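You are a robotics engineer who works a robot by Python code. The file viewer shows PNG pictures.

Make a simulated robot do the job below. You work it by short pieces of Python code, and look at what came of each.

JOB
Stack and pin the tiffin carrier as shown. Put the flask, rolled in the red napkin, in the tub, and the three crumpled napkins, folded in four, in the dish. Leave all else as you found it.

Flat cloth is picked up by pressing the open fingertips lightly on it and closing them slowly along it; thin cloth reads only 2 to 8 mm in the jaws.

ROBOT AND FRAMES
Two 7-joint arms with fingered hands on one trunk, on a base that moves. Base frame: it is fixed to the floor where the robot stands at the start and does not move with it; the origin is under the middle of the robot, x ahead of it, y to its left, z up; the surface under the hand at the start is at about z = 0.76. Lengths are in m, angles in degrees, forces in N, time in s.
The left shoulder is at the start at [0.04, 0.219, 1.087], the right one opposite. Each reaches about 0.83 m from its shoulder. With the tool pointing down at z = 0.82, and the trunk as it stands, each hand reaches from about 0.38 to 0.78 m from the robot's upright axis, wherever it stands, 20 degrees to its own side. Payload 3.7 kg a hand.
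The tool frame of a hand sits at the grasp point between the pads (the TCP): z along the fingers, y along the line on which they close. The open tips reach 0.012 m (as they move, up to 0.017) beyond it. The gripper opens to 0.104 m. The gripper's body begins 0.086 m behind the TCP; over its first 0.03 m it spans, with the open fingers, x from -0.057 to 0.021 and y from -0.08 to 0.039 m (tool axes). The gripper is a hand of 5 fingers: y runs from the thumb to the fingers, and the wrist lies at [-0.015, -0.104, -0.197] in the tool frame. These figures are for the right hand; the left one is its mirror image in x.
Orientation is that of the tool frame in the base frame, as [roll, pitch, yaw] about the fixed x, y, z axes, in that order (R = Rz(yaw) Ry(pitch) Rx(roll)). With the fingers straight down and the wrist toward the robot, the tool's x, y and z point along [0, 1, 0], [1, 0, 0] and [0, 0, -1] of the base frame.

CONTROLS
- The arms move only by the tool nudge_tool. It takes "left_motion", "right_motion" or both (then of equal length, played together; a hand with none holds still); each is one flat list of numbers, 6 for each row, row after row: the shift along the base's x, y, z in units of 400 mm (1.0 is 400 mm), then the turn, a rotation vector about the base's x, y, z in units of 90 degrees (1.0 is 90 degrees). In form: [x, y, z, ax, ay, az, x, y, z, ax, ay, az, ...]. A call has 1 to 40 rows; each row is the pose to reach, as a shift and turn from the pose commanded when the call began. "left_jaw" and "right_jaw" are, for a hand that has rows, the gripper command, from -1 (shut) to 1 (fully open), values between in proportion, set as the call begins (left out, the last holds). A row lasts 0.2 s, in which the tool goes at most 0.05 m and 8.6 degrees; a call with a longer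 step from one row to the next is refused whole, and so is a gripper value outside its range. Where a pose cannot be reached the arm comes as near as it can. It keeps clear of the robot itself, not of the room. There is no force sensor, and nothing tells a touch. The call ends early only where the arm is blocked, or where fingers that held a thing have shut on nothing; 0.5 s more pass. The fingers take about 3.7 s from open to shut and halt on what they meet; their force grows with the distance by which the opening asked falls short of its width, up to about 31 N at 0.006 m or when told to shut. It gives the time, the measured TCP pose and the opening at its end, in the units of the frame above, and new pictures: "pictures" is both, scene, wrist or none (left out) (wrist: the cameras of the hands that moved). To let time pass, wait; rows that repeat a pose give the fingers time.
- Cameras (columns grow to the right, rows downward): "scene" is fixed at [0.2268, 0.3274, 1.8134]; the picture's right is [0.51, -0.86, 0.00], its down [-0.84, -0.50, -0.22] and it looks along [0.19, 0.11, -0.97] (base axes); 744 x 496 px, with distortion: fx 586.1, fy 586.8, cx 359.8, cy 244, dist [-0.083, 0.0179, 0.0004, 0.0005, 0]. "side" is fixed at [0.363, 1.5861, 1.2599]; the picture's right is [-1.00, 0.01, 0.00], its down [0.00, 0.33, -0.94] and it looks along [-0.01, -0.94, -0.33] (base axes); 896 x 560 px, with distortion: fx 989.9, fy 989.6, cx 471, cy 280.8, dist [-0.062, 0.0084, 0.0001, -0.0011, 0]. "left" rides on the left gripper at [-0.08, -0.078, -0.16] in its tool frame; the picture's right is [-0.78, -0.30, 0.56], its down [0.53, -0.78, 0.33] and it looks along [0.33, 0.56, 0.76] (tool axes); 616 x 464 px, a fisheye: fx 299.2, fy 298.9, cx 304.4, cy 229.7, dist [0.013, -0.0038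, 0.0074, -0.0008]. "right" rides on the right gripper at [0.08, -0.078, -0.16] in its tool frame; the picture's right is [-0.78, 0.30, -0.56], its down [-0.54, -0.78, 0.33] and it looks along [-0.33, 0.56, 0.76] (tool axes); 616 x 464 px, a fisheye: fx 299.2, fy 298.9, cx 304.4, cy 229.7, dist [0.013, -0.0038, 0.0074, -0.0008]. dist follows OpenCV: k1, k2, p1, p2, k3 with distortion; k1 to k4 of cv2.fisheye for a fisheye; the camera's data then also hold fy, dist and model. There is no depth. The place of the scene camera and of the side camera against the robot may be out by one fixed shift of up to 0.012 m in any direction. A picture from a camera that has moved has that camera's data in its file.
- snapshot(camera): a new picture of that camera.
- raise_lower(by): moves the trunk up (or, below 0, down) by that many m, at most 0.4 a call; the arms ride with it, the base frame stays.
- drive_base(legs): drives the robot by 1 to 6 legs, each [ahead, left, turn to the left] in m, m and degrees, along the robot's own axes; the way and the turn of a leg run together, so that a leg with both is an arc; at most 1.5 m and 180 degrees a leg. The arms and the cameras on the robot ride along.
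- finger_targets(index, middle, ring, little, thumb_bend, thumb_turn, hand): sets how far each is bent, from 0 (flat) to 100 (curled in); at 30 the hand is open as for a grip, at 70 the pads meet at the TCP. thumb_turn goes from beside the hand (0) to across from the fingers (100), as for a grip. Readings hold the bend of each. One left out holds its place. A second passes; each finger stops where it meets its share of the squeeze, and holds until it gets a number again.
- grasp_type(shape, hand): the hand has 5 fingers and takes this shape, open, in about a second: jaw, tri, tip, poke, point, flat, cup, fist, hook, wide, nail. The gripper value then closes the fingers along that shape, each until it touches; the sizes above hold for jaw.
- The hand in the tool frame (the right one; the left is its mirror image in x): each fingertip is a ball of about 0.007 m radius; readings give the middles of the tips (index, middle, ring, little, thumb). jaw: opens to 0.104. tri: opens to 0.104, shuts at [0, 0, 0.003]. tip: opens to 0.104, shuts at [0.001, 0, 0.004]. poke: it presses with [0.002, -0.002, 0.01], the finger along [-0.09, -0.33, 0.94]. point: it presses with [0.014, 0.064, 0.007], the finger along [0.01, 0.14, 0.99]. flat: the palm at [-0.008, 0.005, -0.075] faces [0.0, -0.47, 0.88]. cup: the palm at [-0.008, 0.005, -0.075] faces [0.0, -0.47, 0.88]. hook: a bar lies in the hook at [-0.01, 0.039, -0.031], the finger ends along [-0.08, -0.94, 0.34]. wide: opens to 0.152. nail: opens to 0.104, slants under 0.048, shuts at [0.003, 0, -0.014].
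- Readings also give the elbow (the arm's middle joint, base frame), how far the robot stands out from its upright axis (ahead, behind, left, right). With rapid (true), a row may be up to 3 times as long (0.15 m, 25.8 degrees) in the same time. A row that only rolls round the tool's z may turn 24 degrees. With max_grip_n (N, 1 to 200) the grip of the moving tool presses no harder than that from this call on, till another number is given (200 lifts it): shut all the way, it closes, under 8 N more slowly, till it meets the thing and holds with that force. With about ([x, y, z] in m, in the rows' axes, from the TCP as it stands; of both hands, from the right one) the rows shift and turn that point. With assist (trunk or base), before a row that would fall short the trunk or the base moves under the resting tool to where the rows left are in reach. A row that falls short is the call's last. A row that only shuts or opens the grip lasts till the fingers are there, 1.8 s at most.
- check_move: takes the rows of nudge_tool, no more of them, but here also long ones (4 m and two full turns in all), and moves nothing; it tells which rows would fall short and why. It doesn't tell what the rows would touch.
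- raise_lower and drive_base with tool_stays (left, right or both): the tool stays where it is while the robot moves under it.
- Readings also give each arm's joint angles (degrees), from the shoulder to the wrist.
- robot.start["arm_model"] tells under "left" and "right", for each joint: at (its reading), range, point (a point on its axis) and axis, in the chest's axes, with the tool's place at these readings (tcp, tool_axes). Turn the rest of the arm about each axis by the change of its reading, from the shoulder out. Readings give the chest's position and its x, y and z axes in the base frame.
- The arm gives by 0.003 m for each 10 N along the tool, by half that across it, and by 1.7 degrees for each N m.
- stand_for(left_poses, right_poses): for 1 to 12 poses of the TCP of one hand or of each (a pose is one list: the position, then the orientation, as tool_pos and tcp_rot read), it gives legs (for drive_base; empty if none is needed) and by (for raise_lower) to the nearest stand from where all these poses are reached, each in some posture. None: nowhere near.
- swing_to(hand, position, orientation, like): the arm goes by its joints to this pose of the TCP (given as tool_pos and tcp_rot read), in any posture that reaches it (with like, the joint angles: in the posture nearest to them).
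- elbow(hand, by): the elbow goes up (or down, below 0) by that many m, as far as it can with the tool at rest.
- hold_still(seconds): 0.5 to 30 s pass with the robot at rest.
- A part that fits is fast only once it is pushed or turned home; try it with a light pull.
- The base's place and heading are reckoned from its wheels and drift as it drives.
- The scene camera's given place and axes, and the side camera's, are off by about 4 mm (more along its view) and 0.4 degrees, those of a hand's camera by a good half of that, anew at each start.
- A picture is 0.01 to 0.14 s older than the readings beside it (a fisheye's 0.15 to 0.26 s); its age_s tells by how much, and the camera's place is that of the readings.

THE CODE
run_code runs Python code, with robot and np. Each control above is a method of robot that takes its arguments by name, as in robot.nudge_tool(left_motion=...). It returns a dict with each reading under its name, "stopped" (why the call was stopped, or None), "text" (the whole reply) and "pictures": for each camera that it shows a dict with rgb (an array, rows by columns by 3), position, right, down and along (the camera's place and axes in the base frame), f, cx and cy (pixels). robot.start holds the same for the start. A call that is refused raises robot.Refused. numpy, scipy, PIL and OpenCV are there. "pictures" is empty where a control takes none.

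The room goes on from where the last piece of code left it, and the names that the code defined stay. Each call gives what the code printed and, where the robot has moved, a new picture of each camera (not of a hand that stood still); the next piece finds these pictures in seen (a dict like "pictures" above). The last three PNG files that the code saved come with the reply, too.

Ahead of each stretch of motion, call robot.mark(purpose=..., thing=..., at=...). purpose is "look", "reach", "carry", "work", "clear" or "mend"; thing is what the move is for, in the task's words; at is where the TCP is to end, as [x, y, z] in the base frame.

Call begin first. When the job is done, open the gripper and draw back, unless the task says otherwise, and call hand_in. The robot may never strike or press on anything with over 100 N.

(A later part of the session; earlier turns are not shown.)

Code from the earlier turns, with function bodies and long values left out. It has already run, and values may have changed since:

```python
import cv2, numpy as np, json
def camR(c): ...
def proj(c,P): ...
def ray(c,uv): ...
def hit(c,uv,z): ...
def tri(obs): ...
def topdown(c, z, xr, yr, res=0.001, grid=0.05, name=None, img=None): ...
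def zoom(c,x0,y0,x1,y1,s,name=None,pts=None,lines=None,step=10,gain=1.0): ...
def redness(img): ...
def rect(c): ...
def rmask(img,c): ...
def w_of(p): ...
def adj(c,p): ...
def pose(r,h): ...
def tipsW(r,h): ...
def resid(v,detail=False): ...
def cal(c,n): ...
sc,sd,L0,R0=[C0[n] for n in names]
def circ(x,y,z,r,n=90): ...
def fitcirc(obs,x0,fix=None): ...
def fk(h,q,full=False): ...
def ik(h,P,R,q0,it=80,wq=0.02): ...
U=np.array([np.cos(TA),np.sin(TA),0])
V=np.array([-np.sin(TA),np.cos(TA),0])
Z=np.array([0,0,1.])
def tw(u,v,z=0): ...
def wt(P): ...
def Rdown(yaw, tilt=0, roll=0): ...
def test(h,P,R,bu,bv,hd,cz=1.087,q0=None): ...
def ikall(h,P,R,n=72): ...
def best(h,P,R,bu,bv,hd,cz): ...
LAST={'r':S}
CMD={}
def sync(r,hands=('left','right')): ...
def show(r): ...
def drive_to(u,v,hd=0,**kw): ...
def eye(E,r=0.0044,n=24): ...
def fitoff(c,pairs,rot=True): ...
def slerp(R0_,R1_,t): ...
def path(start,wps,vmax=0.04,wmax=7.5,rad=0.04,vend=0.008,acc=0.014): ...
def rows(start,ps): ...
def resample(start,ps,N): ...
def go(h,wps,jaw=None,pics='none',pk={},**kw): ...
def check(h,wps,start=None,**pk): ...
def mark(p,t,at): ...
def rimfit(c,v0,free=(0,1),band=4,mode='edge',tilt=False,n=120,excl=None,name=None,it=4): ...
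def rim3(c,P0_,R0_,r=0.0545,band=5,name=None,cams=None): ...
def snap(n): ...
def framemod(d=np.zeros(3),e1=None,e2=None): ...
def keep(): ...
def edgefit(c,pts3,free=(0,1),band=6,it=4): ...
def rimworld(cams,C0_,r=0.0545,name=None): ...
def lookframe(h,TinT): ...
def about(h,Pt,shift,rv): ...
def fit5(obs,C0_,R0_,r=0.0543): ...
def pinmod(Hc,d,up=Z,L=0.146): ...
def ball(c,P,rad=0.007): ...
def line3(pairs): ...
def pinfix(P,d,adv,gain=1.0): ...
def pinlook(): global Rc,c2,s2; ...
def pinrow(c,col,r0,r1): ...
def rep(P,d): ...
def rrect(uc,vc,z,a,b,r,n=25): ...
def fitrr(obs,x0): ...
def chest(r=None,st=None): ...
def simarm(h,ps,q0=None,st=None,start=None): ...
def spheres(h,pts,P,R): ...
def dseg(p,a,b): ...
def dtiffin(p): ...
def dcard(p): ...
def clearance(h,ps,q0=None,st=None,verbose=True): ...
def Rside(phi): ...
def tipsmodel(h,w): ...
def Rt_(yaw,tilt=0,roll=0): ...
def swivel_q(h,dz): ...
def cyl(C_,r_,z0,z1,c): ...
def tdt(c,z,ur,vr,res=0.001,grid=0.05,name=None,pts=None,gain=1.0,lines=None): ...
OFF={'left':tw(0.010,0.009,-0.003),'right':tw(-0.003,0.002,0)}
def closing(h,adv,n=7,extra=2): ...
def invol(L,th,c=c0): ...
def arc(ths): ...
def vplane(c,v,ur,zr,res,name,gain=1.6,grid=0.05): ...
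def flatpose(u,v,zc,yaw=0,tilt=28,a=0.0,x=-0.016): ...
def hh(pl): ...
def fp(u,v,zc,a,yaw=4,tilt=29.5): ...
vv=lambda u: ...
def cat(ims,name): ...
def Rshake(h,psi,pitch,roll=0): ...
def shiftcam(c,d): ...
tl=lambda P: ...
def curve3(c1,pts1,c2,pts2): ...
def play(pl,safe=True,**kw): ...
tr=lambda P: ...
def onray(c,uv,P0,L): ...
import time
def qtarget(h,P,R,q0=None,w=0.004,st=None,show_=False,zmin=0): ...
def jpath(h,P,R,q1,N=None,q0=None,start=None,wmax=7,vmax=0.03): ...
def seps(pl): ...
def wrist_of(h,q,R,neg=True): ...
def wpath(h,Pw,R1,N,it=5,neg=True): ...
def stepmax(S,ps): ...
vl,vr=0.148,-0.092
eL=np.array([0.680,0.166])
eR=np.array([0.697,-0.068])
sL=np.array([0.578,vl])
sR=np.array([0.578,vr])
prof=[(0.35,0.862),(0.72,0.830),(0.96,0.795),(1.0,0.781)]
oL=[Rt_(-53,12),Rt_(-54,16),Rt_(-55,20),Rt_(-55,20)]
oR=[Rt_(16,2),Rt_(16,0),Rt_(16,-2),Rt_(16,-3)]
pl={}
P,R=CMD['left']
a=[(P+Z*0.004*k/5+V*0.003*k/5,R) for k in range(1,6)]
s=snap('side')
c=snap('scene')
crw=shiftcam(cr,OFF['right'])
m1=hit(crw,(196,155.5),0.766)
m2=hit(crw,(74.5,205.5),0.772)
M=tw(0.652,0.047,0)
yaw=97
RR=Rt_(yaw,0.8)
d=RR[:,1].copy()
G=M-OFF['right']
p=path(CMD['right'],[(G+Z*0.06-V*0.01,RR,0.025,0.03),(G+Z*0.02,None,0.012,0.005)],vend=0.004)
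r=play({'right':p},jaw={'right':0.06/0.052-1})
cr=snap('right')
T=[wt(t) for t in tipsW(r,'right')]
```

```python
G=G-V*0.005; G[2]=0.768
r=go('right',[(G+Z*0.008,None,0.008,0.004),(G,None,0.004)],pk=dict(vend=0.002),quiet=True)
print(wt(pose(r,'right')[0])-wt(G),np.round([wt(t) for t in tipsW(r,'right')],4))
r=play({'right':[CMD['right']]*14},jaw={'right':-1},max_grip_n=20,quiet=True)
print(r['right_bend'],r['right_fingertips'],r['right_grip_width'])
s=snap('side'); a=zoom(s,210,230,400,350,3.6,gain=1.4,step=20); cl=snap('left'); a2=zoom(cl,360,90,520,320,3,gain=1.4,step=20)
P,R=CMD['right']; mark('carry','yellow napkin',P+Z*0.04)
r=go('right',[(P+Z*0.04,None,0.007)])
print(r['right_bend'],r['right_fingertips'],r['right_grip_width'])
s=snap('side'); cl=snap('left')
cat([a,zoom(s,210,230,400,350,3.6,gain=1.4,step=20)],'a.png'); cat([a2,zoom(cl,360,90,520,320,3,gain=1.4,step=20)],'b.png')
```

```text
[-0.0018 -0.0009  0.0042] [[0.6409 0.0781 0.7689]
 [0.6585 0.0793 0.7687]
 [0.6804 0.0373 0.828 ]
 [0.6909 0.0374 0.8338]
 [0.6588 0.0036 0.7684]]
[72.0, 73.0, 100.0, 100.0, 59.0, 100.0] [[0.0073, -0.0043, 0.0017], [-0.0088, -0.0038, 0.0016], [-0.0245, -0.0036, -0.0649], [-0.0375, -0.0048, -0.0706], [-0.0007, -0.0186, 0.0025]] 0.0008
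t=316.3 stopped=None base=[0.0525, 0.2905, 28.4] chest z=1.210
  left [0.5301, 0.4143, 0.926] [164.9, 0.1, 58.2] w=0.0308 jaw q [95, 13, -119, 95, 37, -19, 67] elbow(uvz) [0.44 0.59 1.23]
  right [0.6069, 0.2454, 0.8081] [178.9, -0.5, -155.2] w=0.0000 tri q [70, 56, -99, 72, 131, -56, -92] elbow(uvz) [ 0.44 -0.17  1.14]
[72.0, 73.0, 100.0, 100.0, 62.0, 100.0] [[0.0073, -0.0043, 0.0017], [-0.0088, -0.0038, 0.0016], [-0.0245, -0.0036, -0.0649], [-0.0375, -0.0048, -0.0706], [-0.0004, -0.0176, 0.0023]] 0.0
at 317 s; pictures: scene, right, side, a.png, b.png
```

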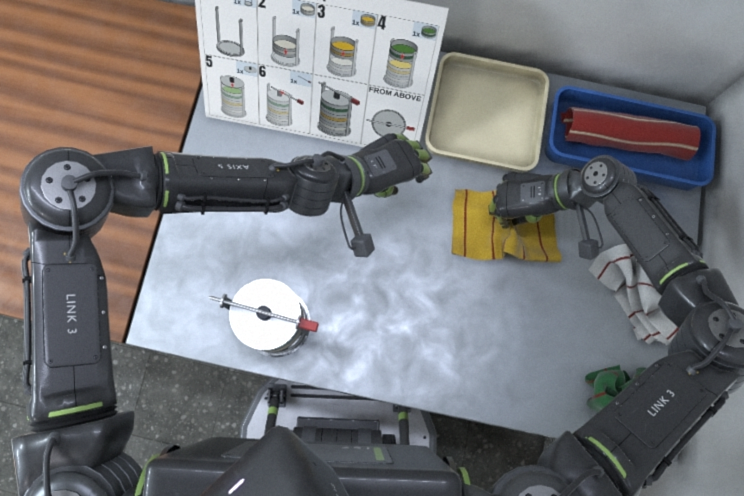

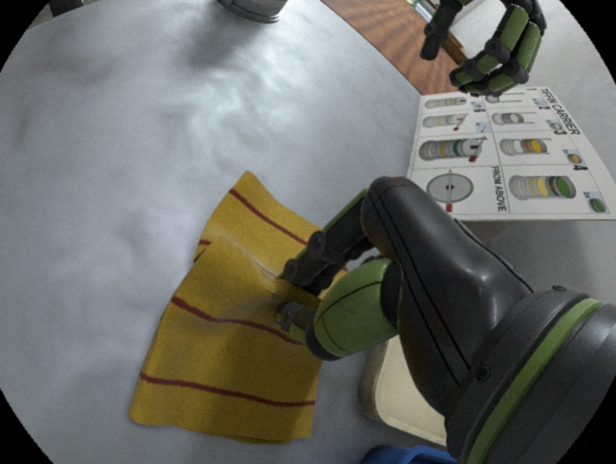

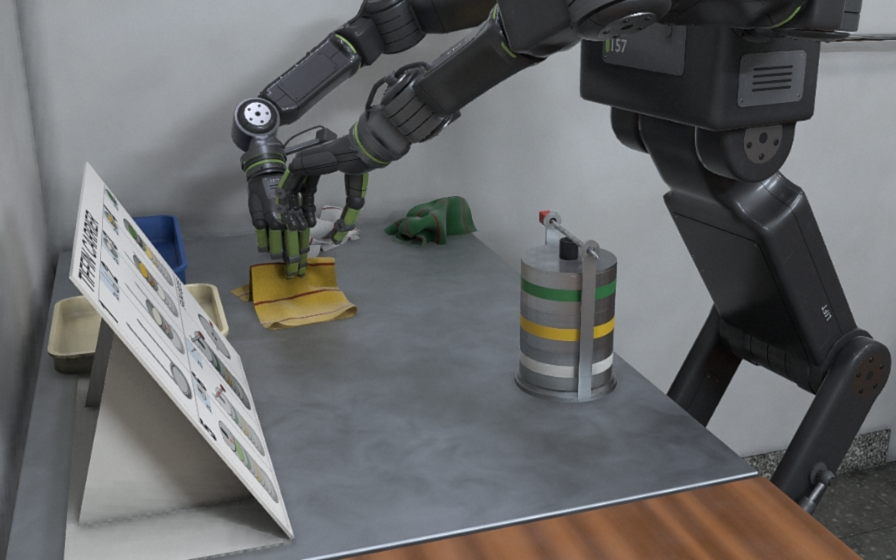

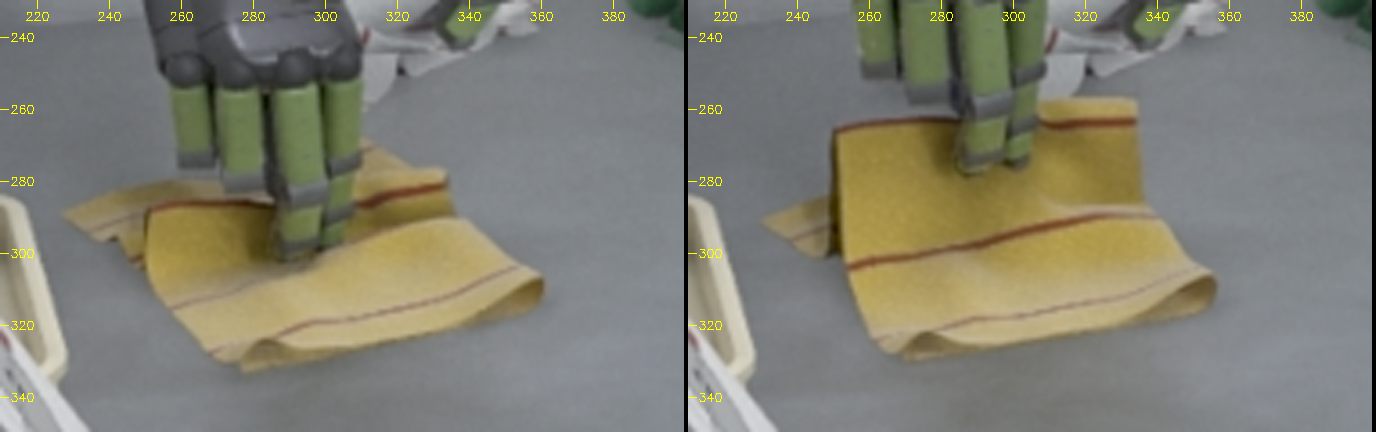

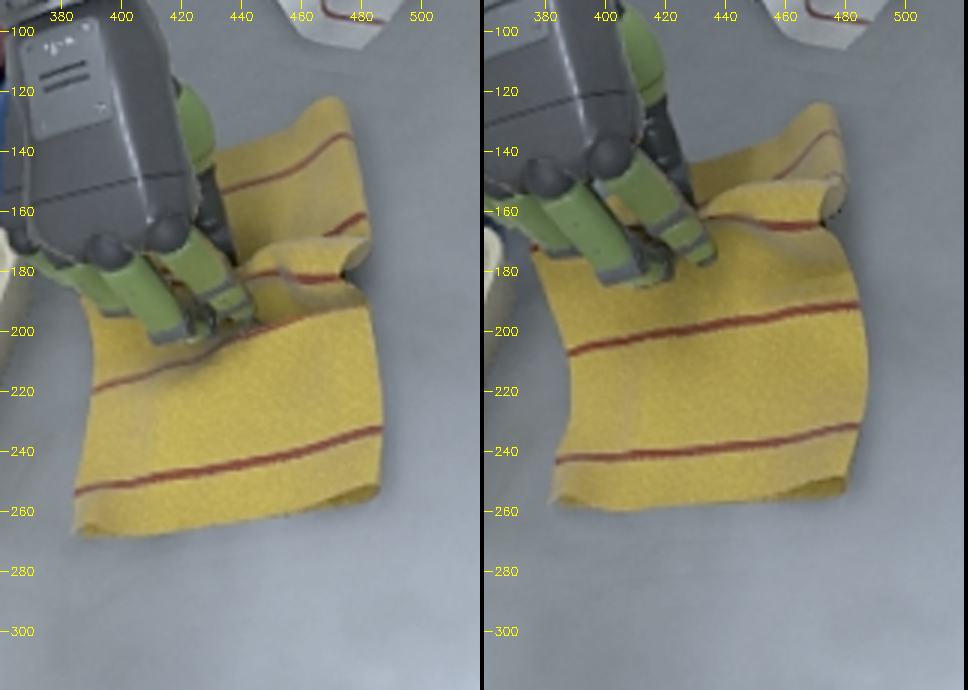

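```python
P,R=CMD['right']; E=tw(0.895,0.099,0.918)-OFF['right']
p=path(CMD['right'],[(P+Z*0.115+U*0.01,Rt_(85,2),0.016,0.04),(E,Rt_(0,14),0.02)],wmax=6.5,vend=0.004)
res,sim=clearance('right',p); print(hh({'right':p}),len(p)); print(np.round([x[0] for x in sim[::4]]).astype(int))
mark('carry','yellow napkin',tw(0.81,0.099,0.785))
r=play({'right':p}); time.sleep(1.5)
s=snap('side'); c=snap('scene'); cl=snap('left'); cr=snap('right')
```

```text
right clear {'tiffin': (0.343, 'knuckle', 1), 'wall': (0.088, 'elbow', 8), 'card': (0.092, 'knuckle', 20), 'table': (0.113, 'knuckle', 0)} ikerr 0.000 end q [87, 34, -112, 61, 47, -36, 71] elbow [ 0.52 -0.06  1.19]
(0.097, 'knuckle', 'cam', 18) 21
[[  72   57  -99   74  130  -56  -89]
 [  80   62  -99   82  127  -56  -77]
 [  84   63 -100   85  124  -48  -61]
 [  89   58 -108   83  109  -29  -27]
 [  94   46 -120   76   65  -21   41]
 [  87   34 -112   61   47  -36   71]]
t=321.3 stopped=None base=[0.0525, 0.2905, 28.4] chest z=1.211
  left [0.53, 0.4139, 0.9263] [164.9, 0.0, 58.2] w=0.0308 jaw q [95, 13, -119, 95, 37, -20, 67] elbow(uvz) [0.44 0.59 1.23]
  right [0.8199, 0.3759, 0.9177] [165.7, -0.7, 107.9] w=0.0000 tri q [86, 35, -110, 63, 45, -36, 72] elbow(uvz) [ 0.51 -0.07  1.19]
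at 323 s; pictures: scene, right, side
```

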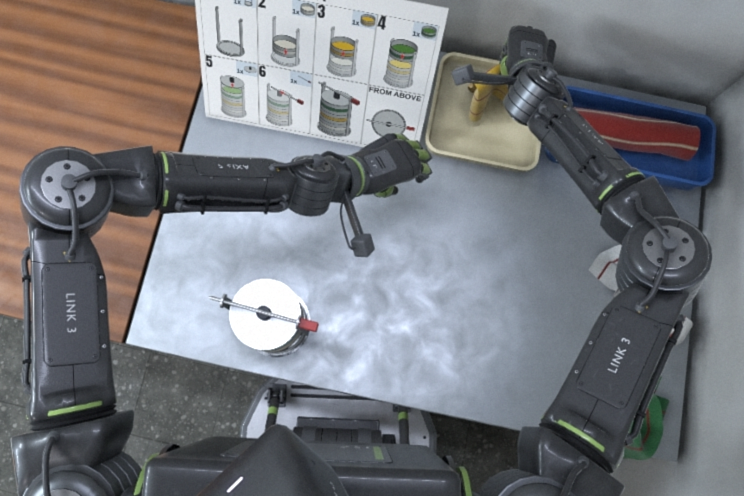

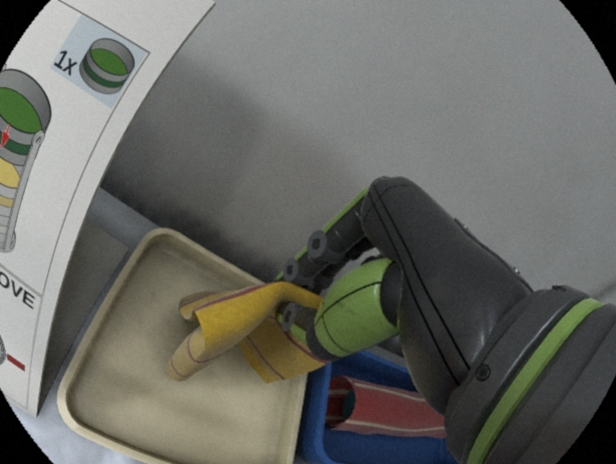

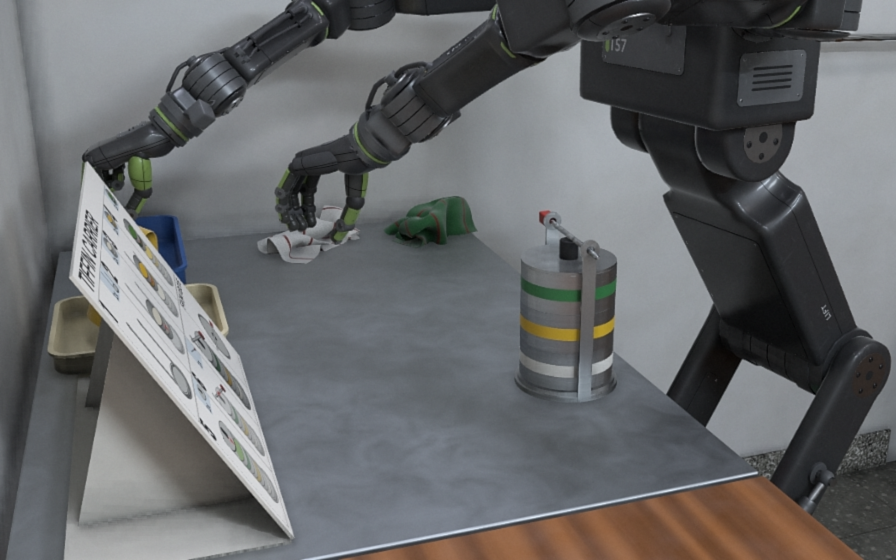

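```python
clw=shiftcam(cl,OFF['left']); crw=shiftcam(cr,OFF['right'])
cat([zoom(cr,150,260,340,400,4,gain=1.5,step=20),zoom(cl,160,60,330,260,3,gain=1.4,step=20)],'a.png')
cat([zoom(c,450,40,540,140,7,gain=1.3),zoom(s,70,180,170,340,4.3,gain=1.4)],'b.png')
```

```text
at 323 s; pictures: a.png, b.png
```

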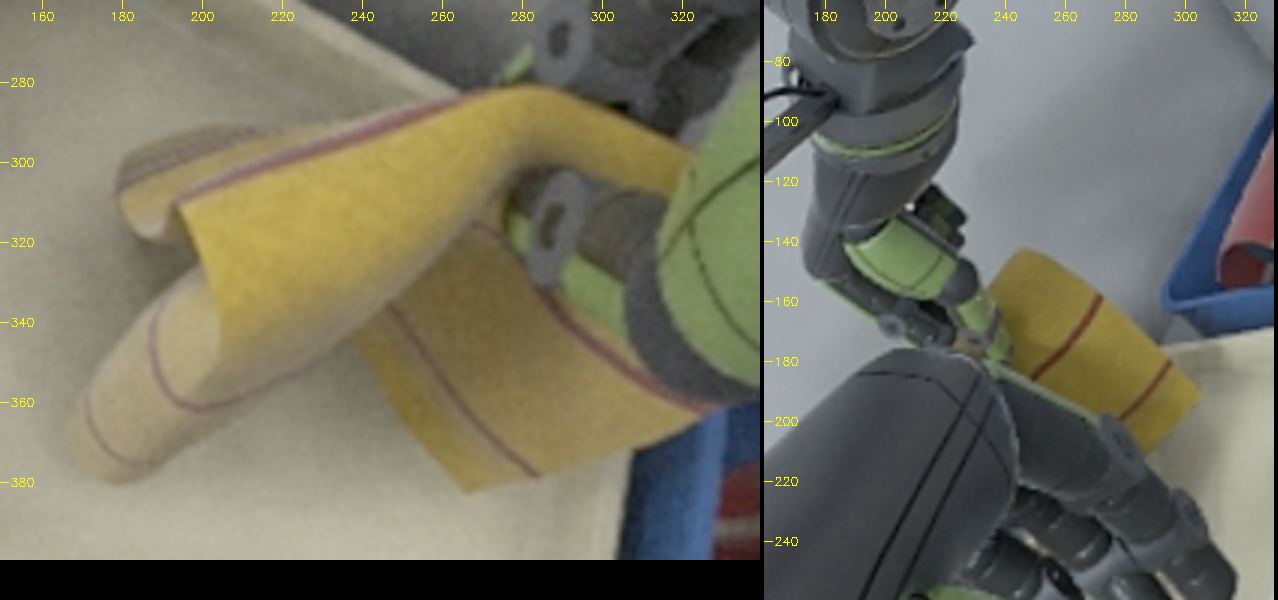

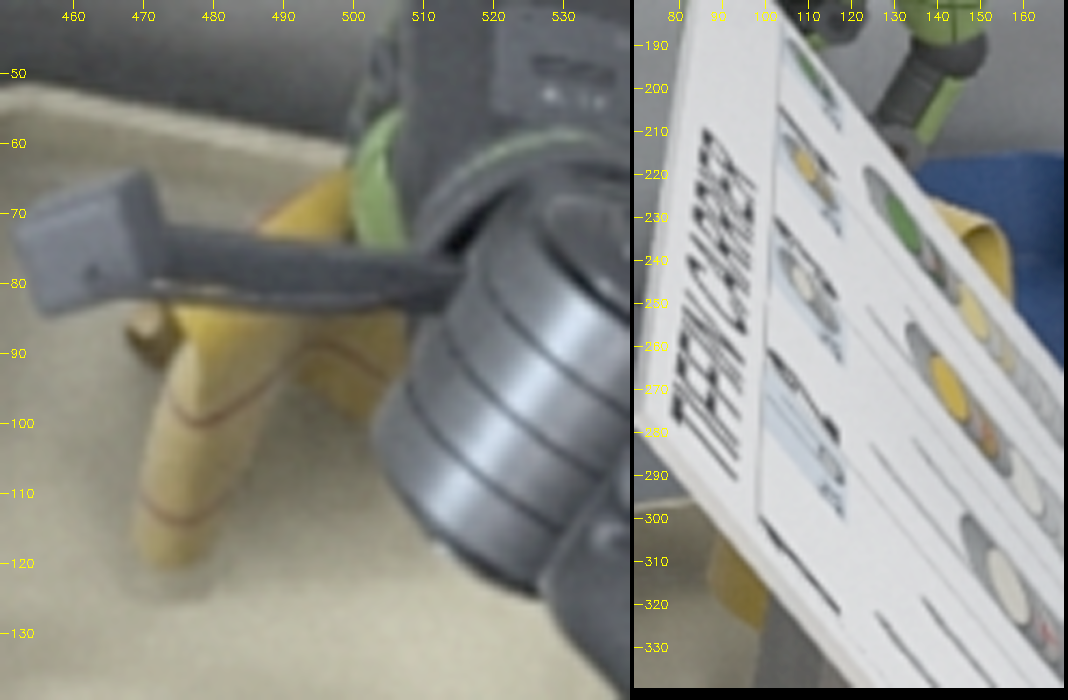

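```python
for nm,obs in (('near-left bottom',[(c,(474,120)),(crw,(178,378))]),('far-left bottom',[(c,(470,90)),(crw,(186,316))]),('left top',[(c,(474.5,83.5)),(crw,(194.5,310))]),('right bottom',[(clw,(305,192)),(crw,(266,382))]),('right stripe5',[(clw,(295,180)),(crw,(284,379))]),('right stripe4',[(clw,(272,158)),(crw,(330,362))]),('right top',[(clw,(245,143)),(s,(150,231))])):
    P,e=tri(obs); print(nm,np.round(wt(P),3),e)
print(wt(pose(r,'right')[0]+OFF['right']))
```

```text
near-left bottom [0.836 0.123 0.799] [array([ 0.2, -0. ]), array([-0.4, -0. ])]
far-left bottom [0.871 0.144 0.845] [array([ 0.4, -0.2]), array([-1.1,  0.1])]
left top [0.866 0.144 0.877] [array([-0.9,  0.6]), array([ 2.7, -0.8])]
right bottom [0.868 0.037 0.79 ] [array([ 0., -0.]), array([-0., -0.])]
right stripe5 [0.867 0.035 0.82 ] [array([-0.1,  0.2]), array([0.3, 0.2])]
right stripe4 [0.875 0.028 0.873] [array([ 0.1, -0.7]), array([-1.3, -0.5])]
right top [0.844 0.064 0.914] [array([ 9.2, 11.3]), array([ -4.5, -15. ])]
[0.8926 0.0969 0.9177]
at 323 s; pictures: none, as the robot has not moved
```

```python
tests=[('right',tw(0.915,0.097,0.785),Rt_(0,0)),('right',tw(0.915,0.097,0.785),Rt_(0,8)),('right',tw(0.60,-0.15,0.77),Rt_(-20,0)),('right',tw(0.60,-0.15,0.77),Rt_(60,0)),('right',tw(0.42,-0.2,0.78),Rt_(0,0)),('right',tw(0.42,-0.2,0.78),Rt_(45,0)),
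 ('right',tw(0.578,-0.09,0.868),Rt_(16,3)),('left',tw(0.578,0.15,0.868),Rt_(-20,3)),('left',tw(0.69,0.165,0.78),Rt_(-20,3)),('left',tw(0.69,0.165,0.78),Rt_(-55,20)),('left',tw(0.70,0.11,1.07),Rshake('left',-47,24,8)),('right',tw(0.72,0.08,1.275),Rt_(-10,45))]
for bu,cz in ((0.142,1.21),(0.19,1.21),(0.20,1.19)):
    print(bu,cz,[round(float(best(h,P_,R_,bu,0.26,10,cz)[0])) for h,P_,R_ in tests])
s=snap('side'); vplane(s,0.30,(0.0,0.55),(0.6,1.2),0.0007,'a.png')
```

```text
0.142 1.21 [-99, -99, 40, 55, 30, 29, 26, 20, 11, 21, 15, 20]
0.19 1.21 [35, 46, 33, 47, 27, 28, 18, 21, 17, 28, 16, 11]
0.2 1.19 [46, 55, 28, 44, 24, 24, 15, 21, 18, 30, 16, 11]
at 323 s; pictures: a.png
```

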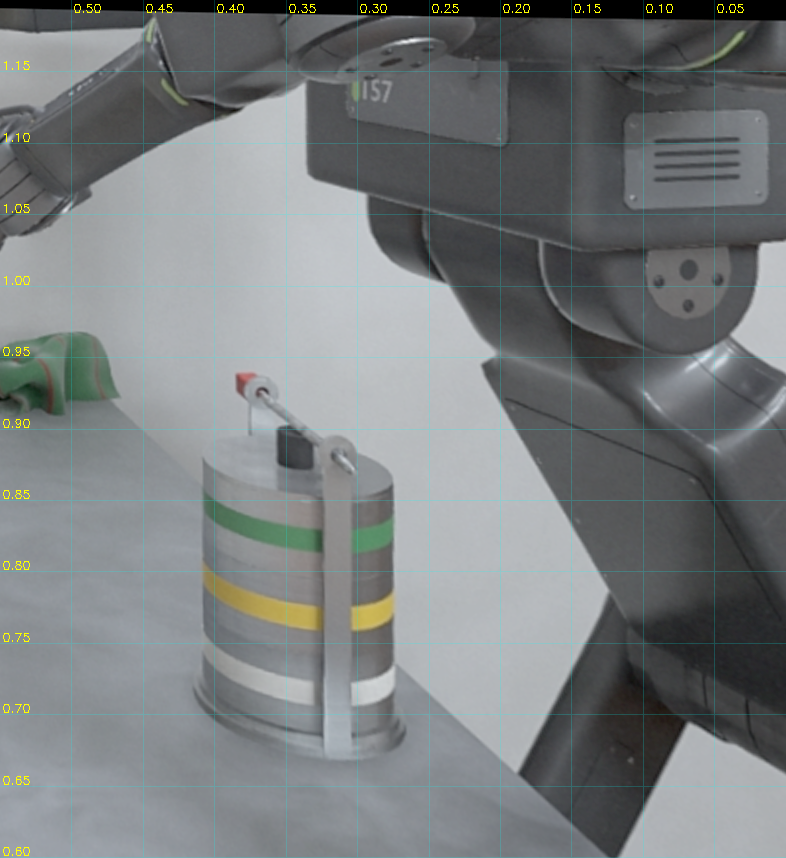

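```python
S0=tw(0.822,0.102,0.917)-OFF['right']
pl={'left':path(CMD['left'],[(tw(0.54,0.31,1.06),Rt_(-35,20))],vmax=0.03),'right':path(CMD['right'],[(S0,Rt_(0,12))],vmax=0.012,vend=0.004)}
for h in pl: _=clearance(h,pl[h])
print(hh(pl))
mark('carry','yellow napkin',tw(0.91,0.10,0.787))
r=play(pl,quiet=True)
r=drive_to(0.19,0.26,10,tool_stays='right'); LAST['r']=r
print(r['stopped'],np.round(wt(np.r_[r['robot x, y, heading'][:2],0]),3))
c=snap('scene'); cr=snap('right'); cl=snap('left')
T=np.array(tipsW(r,'right'))+OFF['right']
cat([tdt(shiftcam(cr,OFF['right']),0.788,(0.72,1.0),(-0.04,0.24),0.0005,0.02,gain=1.5),tdt(sc,0.788,(0.72,1.0),(-0.04,0.24),0.0005,0.02)],'a.png')
```

```text
left clear {'tiffin': (0.143, 'cam', 0), 'wall': (0.561, 'knuckle', 0), 'card': (0.185, 'knuckle', 0), 'table': (0.229, 'knuckle', 0)} ikerr 0.000 end q [107, 37, -108, 134, 36, -48, 80] elbow [0.36 0.7  1.28]
right clear {'tiffin': (0.339, 'cam', 6), 'wall': (0.172, 'elbow', 6), 'card': (0.09, 'knuckle', 1), 'table': (0.209, 'knuckle', 6)} ikerr 0.000 end q [88, 43, -110, 84, 37, -47, 81] elbow [ 0.5  -0.11  1.19]
(0.105, 'knuckle', 'cam', 0)
t=326.5 stopped=None base=[0.0923, 0.3099, 28.3] chest z=1.210
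  left [0.459, 0.4819, 1.0617] [159.9, 0.0, 73.1] w=0.0308 jaw q [108, 37, -108, 134, 36, -48, 80] elbow(uvz) [0.41 0.7  1.29]
  right [0.749, 0.3559, 0.9182] [167.8, -0.5, 108.0] w=0.0000 tri q [89, 50, -111, 98, 31, -53, 88] elbow(uvz) [ 0.52 -0.14  1.2 ]
None [0.185 0.265 0.   ]
at 327 s; pictures: scene, right, left, side, a.png
```

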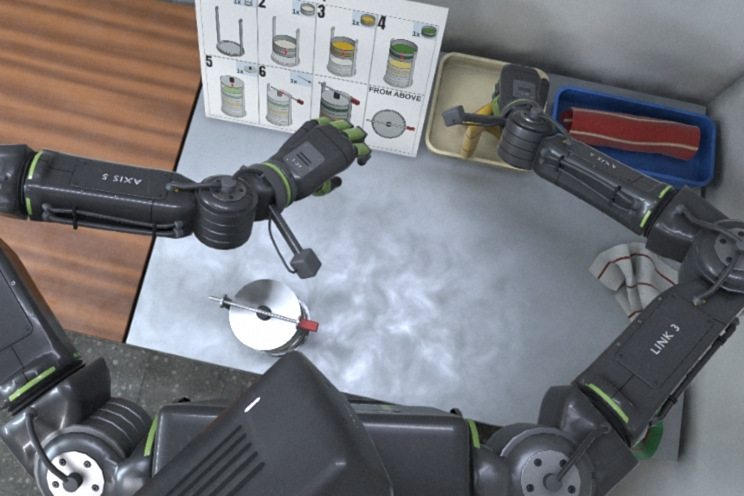

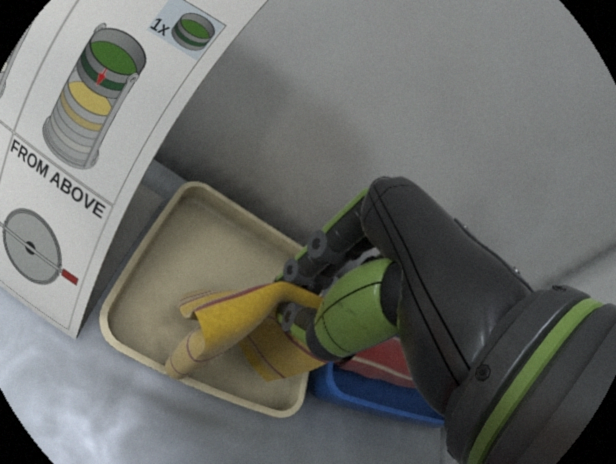

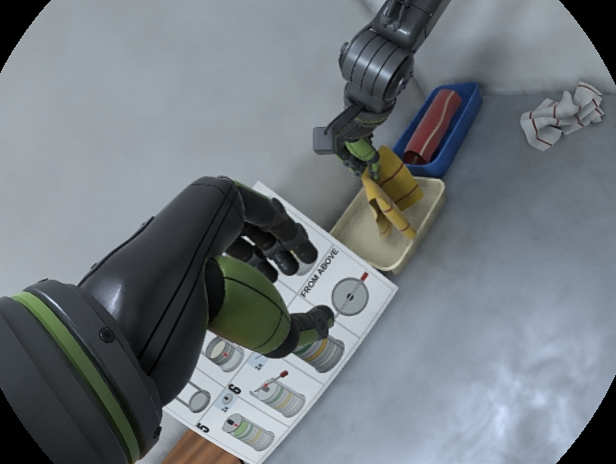

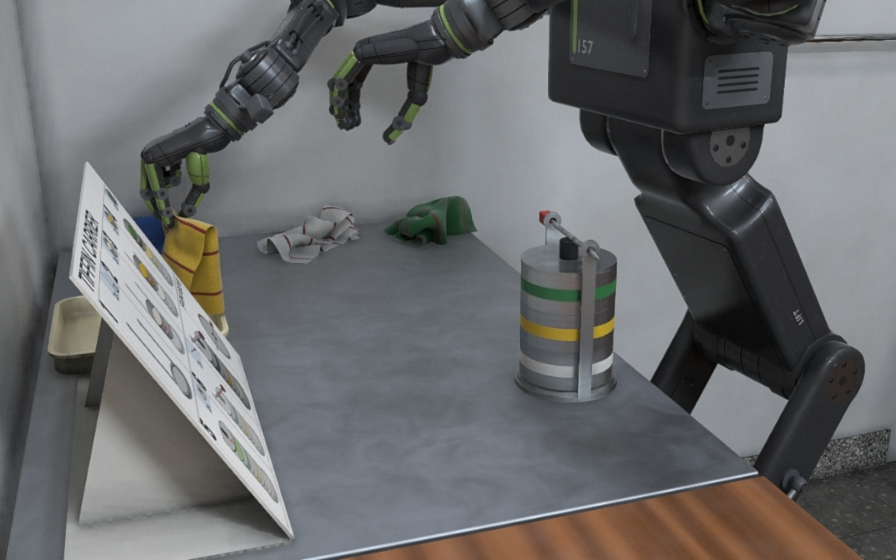

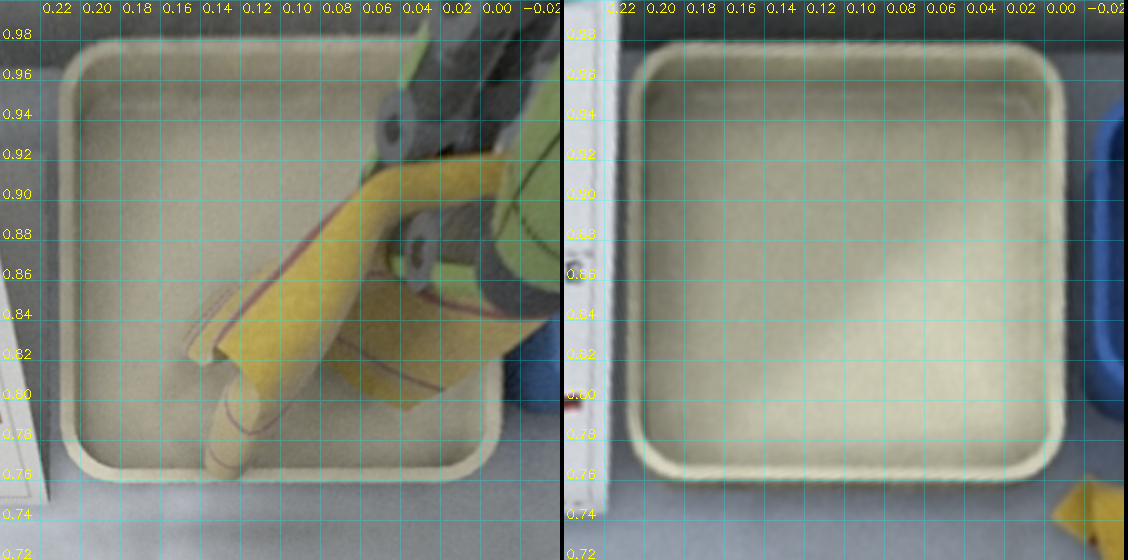

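```python
a0=zoom(cl,330,120,460,270,4,gain=1.4,step=20); a1=zoom(snap('side'),130,170,250,340,3.5,gain=1.4,step=20)
wp=[(0.836,0.898,12,0.008),(0.862,0.878,11,0.008),(0.898,0.822,6,0.010),(0.912,0.790,2,0.007)]
p=path(CMD['right'],[(tw(u,0.100,z)-OFF['right'],Rt_(0,t),vm,0.012) for u,z,t,vm in wp],vend=0.003)
_=clearance('right',p); print(len(p))
r=play({'right':p})
cl=snap('left'); cr=snap('right'); c=snap('scene')
cat([a0,a1,zoom(cl,330,120,460,270,4,gain=1.4,step=20)],'a.png')
tdt(shiftcam(cr,OFF['right']),0.772,(0.74,1.0),(-0.03,0.23),0.0004,0.02,'b.png',gain=1.5)
```

```text
right clear {'tiffin': (0.313, 'upper', 19), 'wall': (0.149, 'elbow', 0), 'card': (0.024, 'cam', 19), 'table': (0.08, 'knuckle', 19)} ikerr 0.000 end q [75, 24, -113, 42, 67, -29, 54] elbow [ 0.57 -0.01  1.12]
20
t=332.3 stopped=None base=[0.0923, 0.3099, 28.3] chest z=1.209
  left [0.4596, 0.4824, 1.061] [160.0, 0.0, 73.1] w=0.0308 jaw q [108, 37, -108, 134, 36, -48, 80] elbow(uvz) [0.41 0.7  1.29]
  right [0.8381, 0.3836, 0.7888] [177.9, 0.1, 108.5] w=0.0000 tri q [75, 26, -112, 43, 65, -30, 54] elbow(uvz) [ 0.56 -0.02  1.13]
at 333 s; pictures: scene, right, side, a.png, b.png
```

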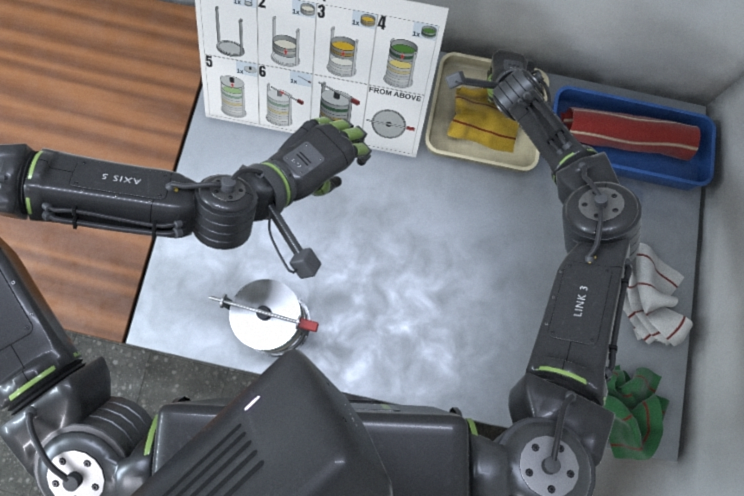

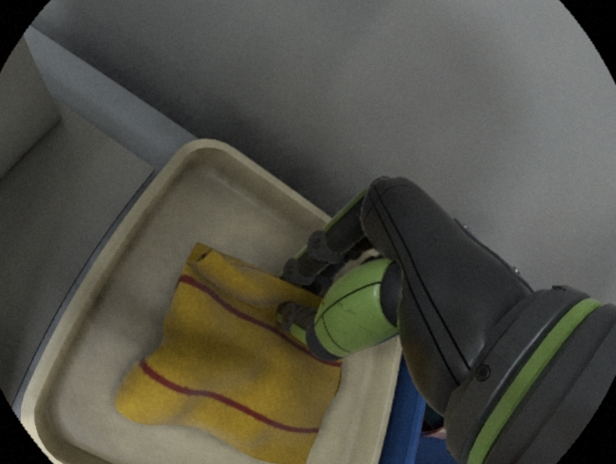

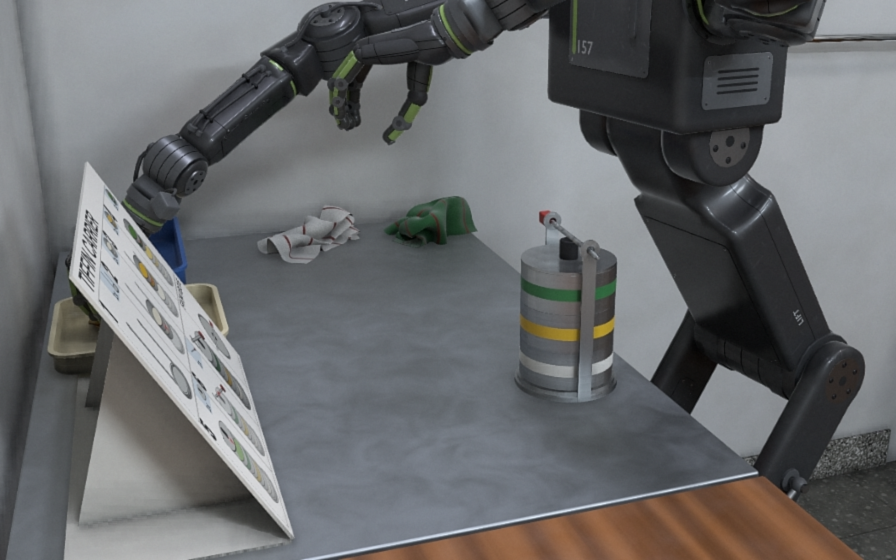

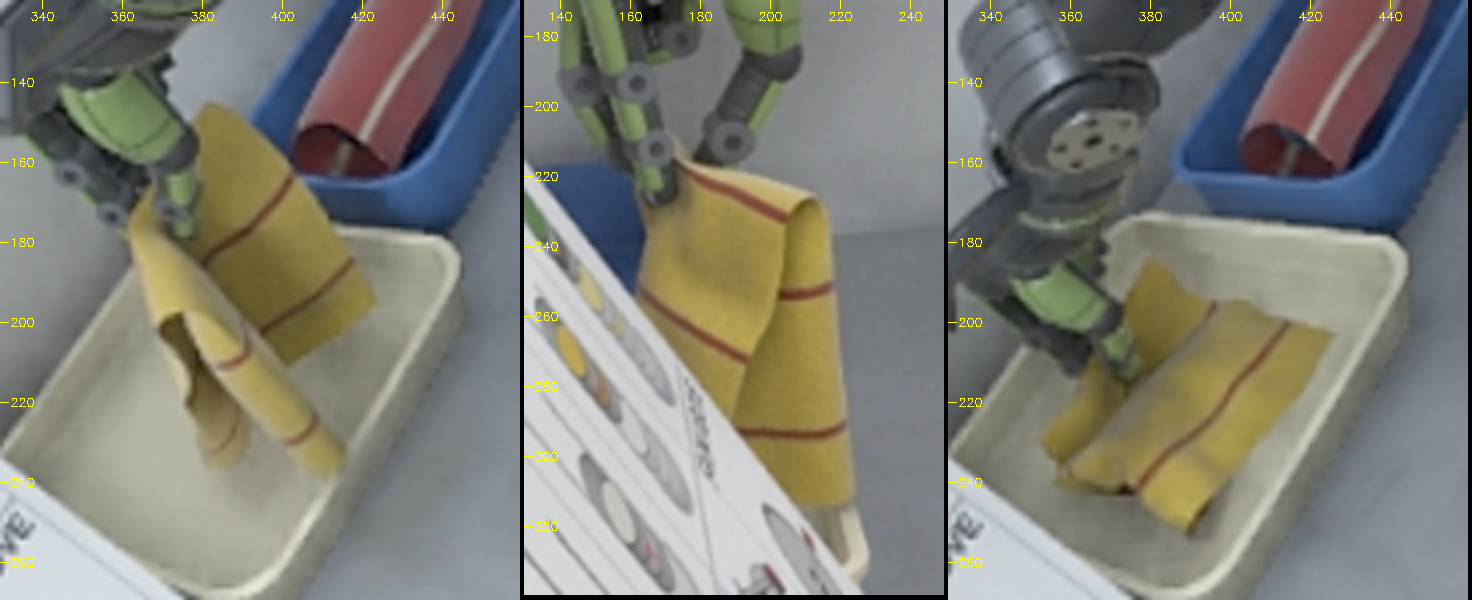

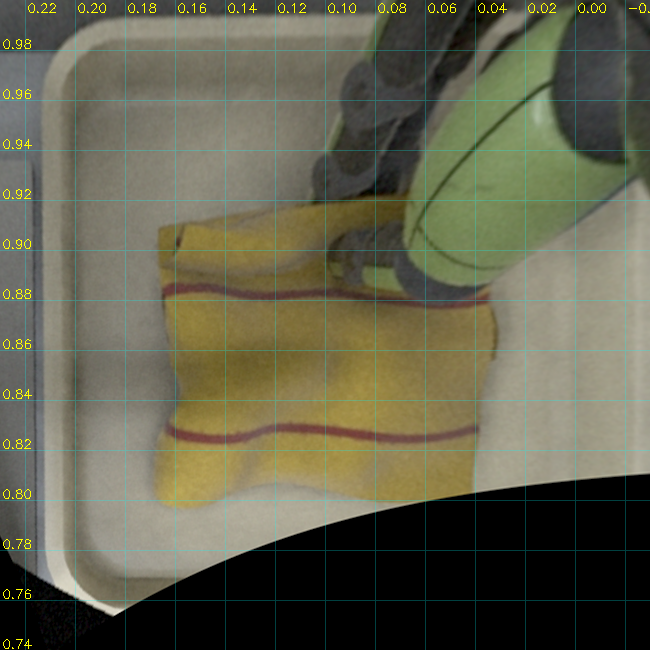

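```python
P,R=CMD['right']; R2=Rt_(6,4)
a=[(P+U*0.014*k/6-Z*0.002*min(k,2)/2,slerp(R,R2,k/6)) for k in range(1,7)]
p=a+path(a[-1],[(P+U*0.018+Z*0.035,Rt_(8,8),0.008,0.012),(P+Z*0.09-U*0.05-V*0.02,Rt_(10,10),0.025)])
_=clearance('right',p)
mark('clear','yellow napkin',p[-1][0])
r=play({'right':p},jaw={'right':0.036/0.052-1}); time.sleep(1)
cl=snap('left'); cr=snap('right'); c=snap('scene')
cat([zoom(cl,330,140,460,280,5,gain=1.4,step=20),tdt(shiftcam(cr,OFF['right']),0.772,(0.74,1.0),(-0.03,0.23),0.0004,0.02,gain=1.5)],'a.png')
```

```text
right clear {'tiffin': (0.307, 'upper', 5), 'wall': (0.154, 'elbow', 15), 'card': (0.025, 'cam', 0), 'table': (0.078, 'knuckle', 2)} ikerr 0.000 end q [84, 48, -110, 81, 41, -34, 68] elbow [ 0.53 -0.13  1.18]
t=337.4 stopped=None base=[0.0923, 0.3099, 28.3] chest z=1.210
  left [0.4596, 0.4819, 1.0613] [160.0, 0.0, 73.1] w=0.0308 jaw q [108, 37, -108, 134, 36, -48, 80] elbow(uvz) [0.41 0.7  1.29]
  right [0.7963, 0.3494, 0.8794] [169.9, -0.1, 118.1] w=0.0372 tri q [84, 48, -110, 81, 40, -34, 69] elbow(uvz) [ 0.53 -0.13  1.18]
at 337 s; pictures: scene, right, side, a.png
```

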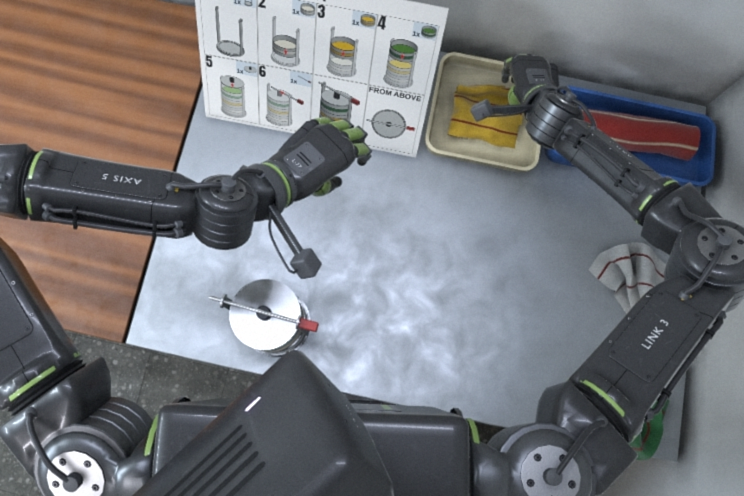

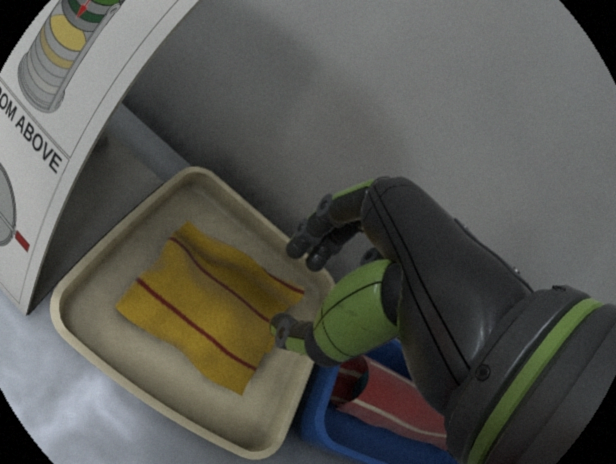

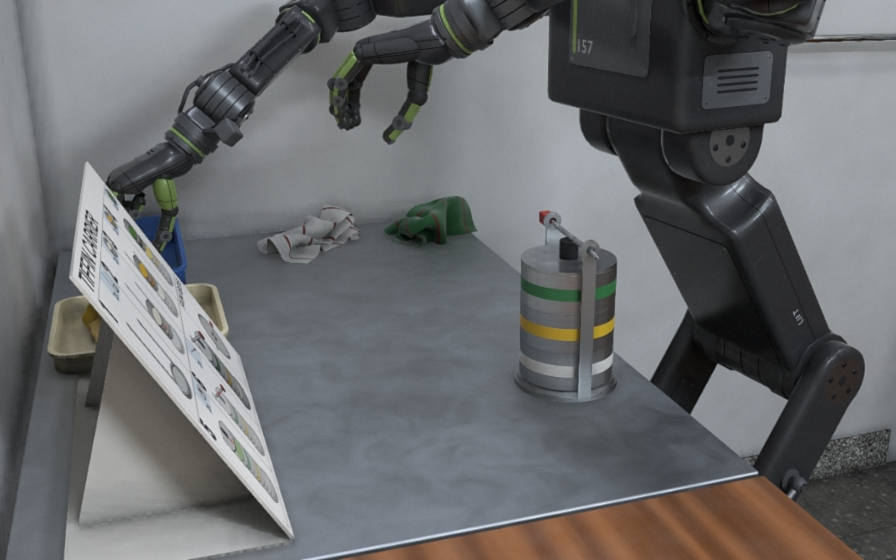

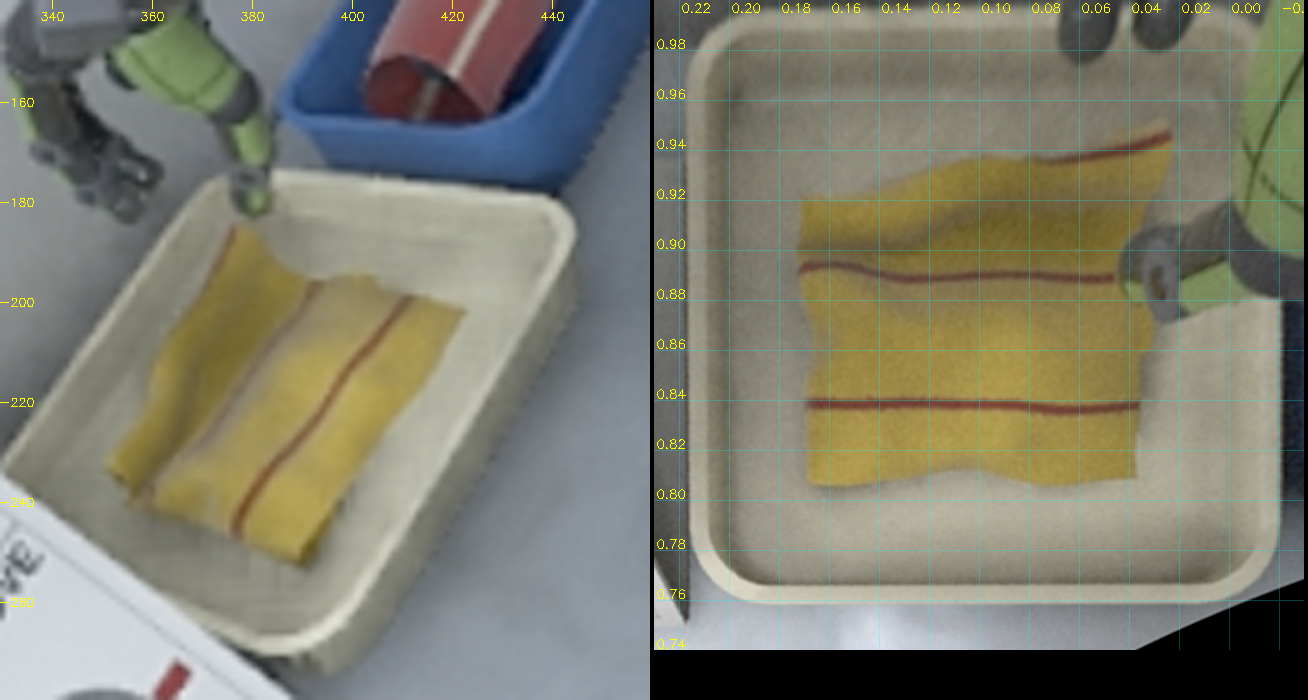

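```python
clw=shiftcam(cl,OFF['left']); crw=shiftcam(cr,OFF['right']); s=snap('side')
cat([zoom(cr,105,205,325,405,3.8,gain=1.6,step=20),zoom(s,45,285,125,375,8,gain=1.5)],'a.png')
for nm,obs in (('crest left',[(clw,(351,233)),(crw,(188,222))]),('crest right',[(clw,(376.5,185)),(crw,(304,292))]),('near left',[(clw,(390,252)),(crw,(116,307))]),('near right',[(clw,(422.5,202)),(crw,(241,395))]),('stripe4 left',[(clw,(357,241)),(crw,(169,238))])):
    P,e=tri(obs); print(nm,np.round(wt(P),3),e)
```

```text
crest left [0.901 0.165 0.795] [array([-1.3,  0.1]), array([-0.3,  3. ])]
crest right [0.941 0.024 0.778] [array([-0.8,  0.5]), array([0.9, 1.9])]
near left [0.807 0.166 0.766] [array([-1.1,  0.4]), array([0.5, 2.6])]
near right [0.814 0.03  0.751] [array([ 0.1, -0.2]), array([-0.3, -0.3])]
stripe4 left [0.886 0.171 0.78 ] [array([-0.3,  0. ]), array([-0. ,  0.6])]
at 337 s; pictures: a.png
```

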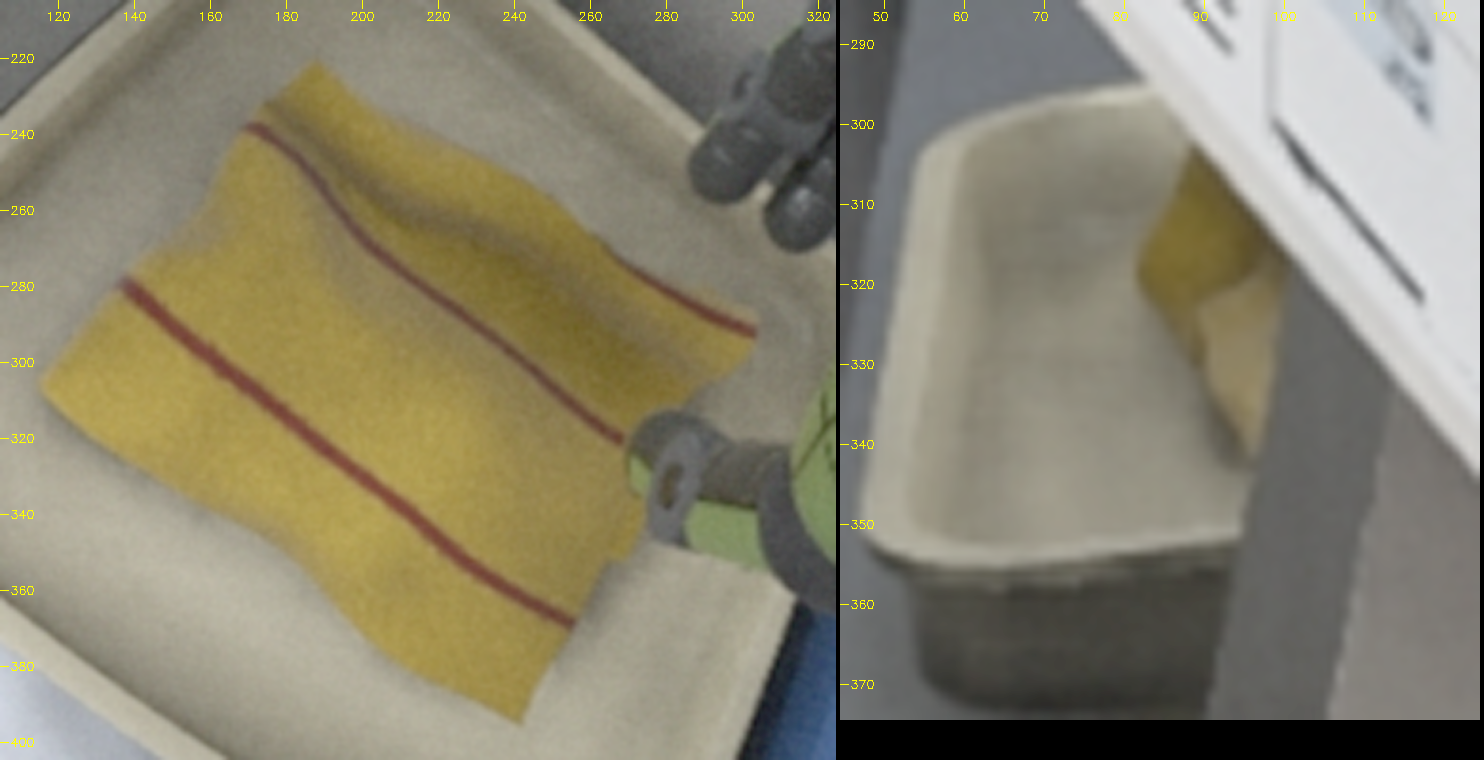

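```python
Rp=Rt_(8,4); f0=tw(0.880,0.095,0.812)-OFF['right']; f1=tw(0.897,0.097,0.779)-OFF['right']
p=path(CMD['right'],[(f0,Rp,0.016,0.012),(f1,None,0.006)],vend=0.002)
_=clearance('right',p)
mark('work','yellow napkin',f1)
r=play({'right':p}); print(wt(pose(r,'right')[0])-wt(f1))
cl=snap('left'); a=zoom(cl,330,140,460,280,5,gain=1.4,step=20)
r=go('right',[(f1+Z*0.04,None,0.012,0.015),(f1+Z*0.10-U*0.05-V*0.03,Rt_(10,8),0.025)]); time.sleep(1)
cl=snap('left'); cr=snap('right'); s=snap('side')
cat([a,zoom(cl,330,140,460,280,5,gain=1.4,step=20)],'a.png')
cat([tdt(shiftcam(cr,OFF['right']),0.772,(0.74,1.0),(-0.03,0.23),0.0004,0.02,gain=1.5),zoom(s,45,285,125,375,7,gain=1.5)],'b.png')
```

```text
right clear {'tiffin': (0.32, 'upper', 10), 'wall': (0.165, 'elbow', 0), 'card': (0.05, 'cam', 10), 'table': (0.069, 'knuckle', 10)} ikerr 0.000 end q [74, 29, -114, 49, 62, -23, 53] elbow [ 0.56 -0.04  1.12]
t=340.1 stopped=None base=[0.0922, 0.3099, 28.3] chest z=1.210
  left [0.4591, 0.4824, 1.0613] [159.9, 0.0, 73.1] w=0.0308 jaw q [108, 37, -108, 134, 36, -48, 80] elbow(uvz) [0.41 0.7  1.29]
  right [0.8245, 0.3773, 0.7799] [175.8, 0.0, 116.6] w=0.0376 tri q [74, 30, -113, 50, 61, -23, 53] elbow(uvz) [ 0.56 -0.04  1.13]
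[ 0.0004 -0.0002  0.0009]
t=342.5 stopped=None base=[0.0922, 0.3099, 28.3] chest z=1.210
  left [0.4598, 0.4821, 1.061] [160.0, 0.0, 73.1] w=0.0308 jaw q [108, 37, -108, 134, 36, -47, 80] elbow(uvz) [0.41 0.7  1.29]
  right [0.7866, 0.3324, 0.8784] [172.1, -0.1, 118.2] w=0.0353 tri q [85, 51, -111, 84, 44, -34, 66] elbow(uvz) [ 0.52 -0.14  1.19]
at 342 s; pictures: scene, right, side, a.png, b.png
```

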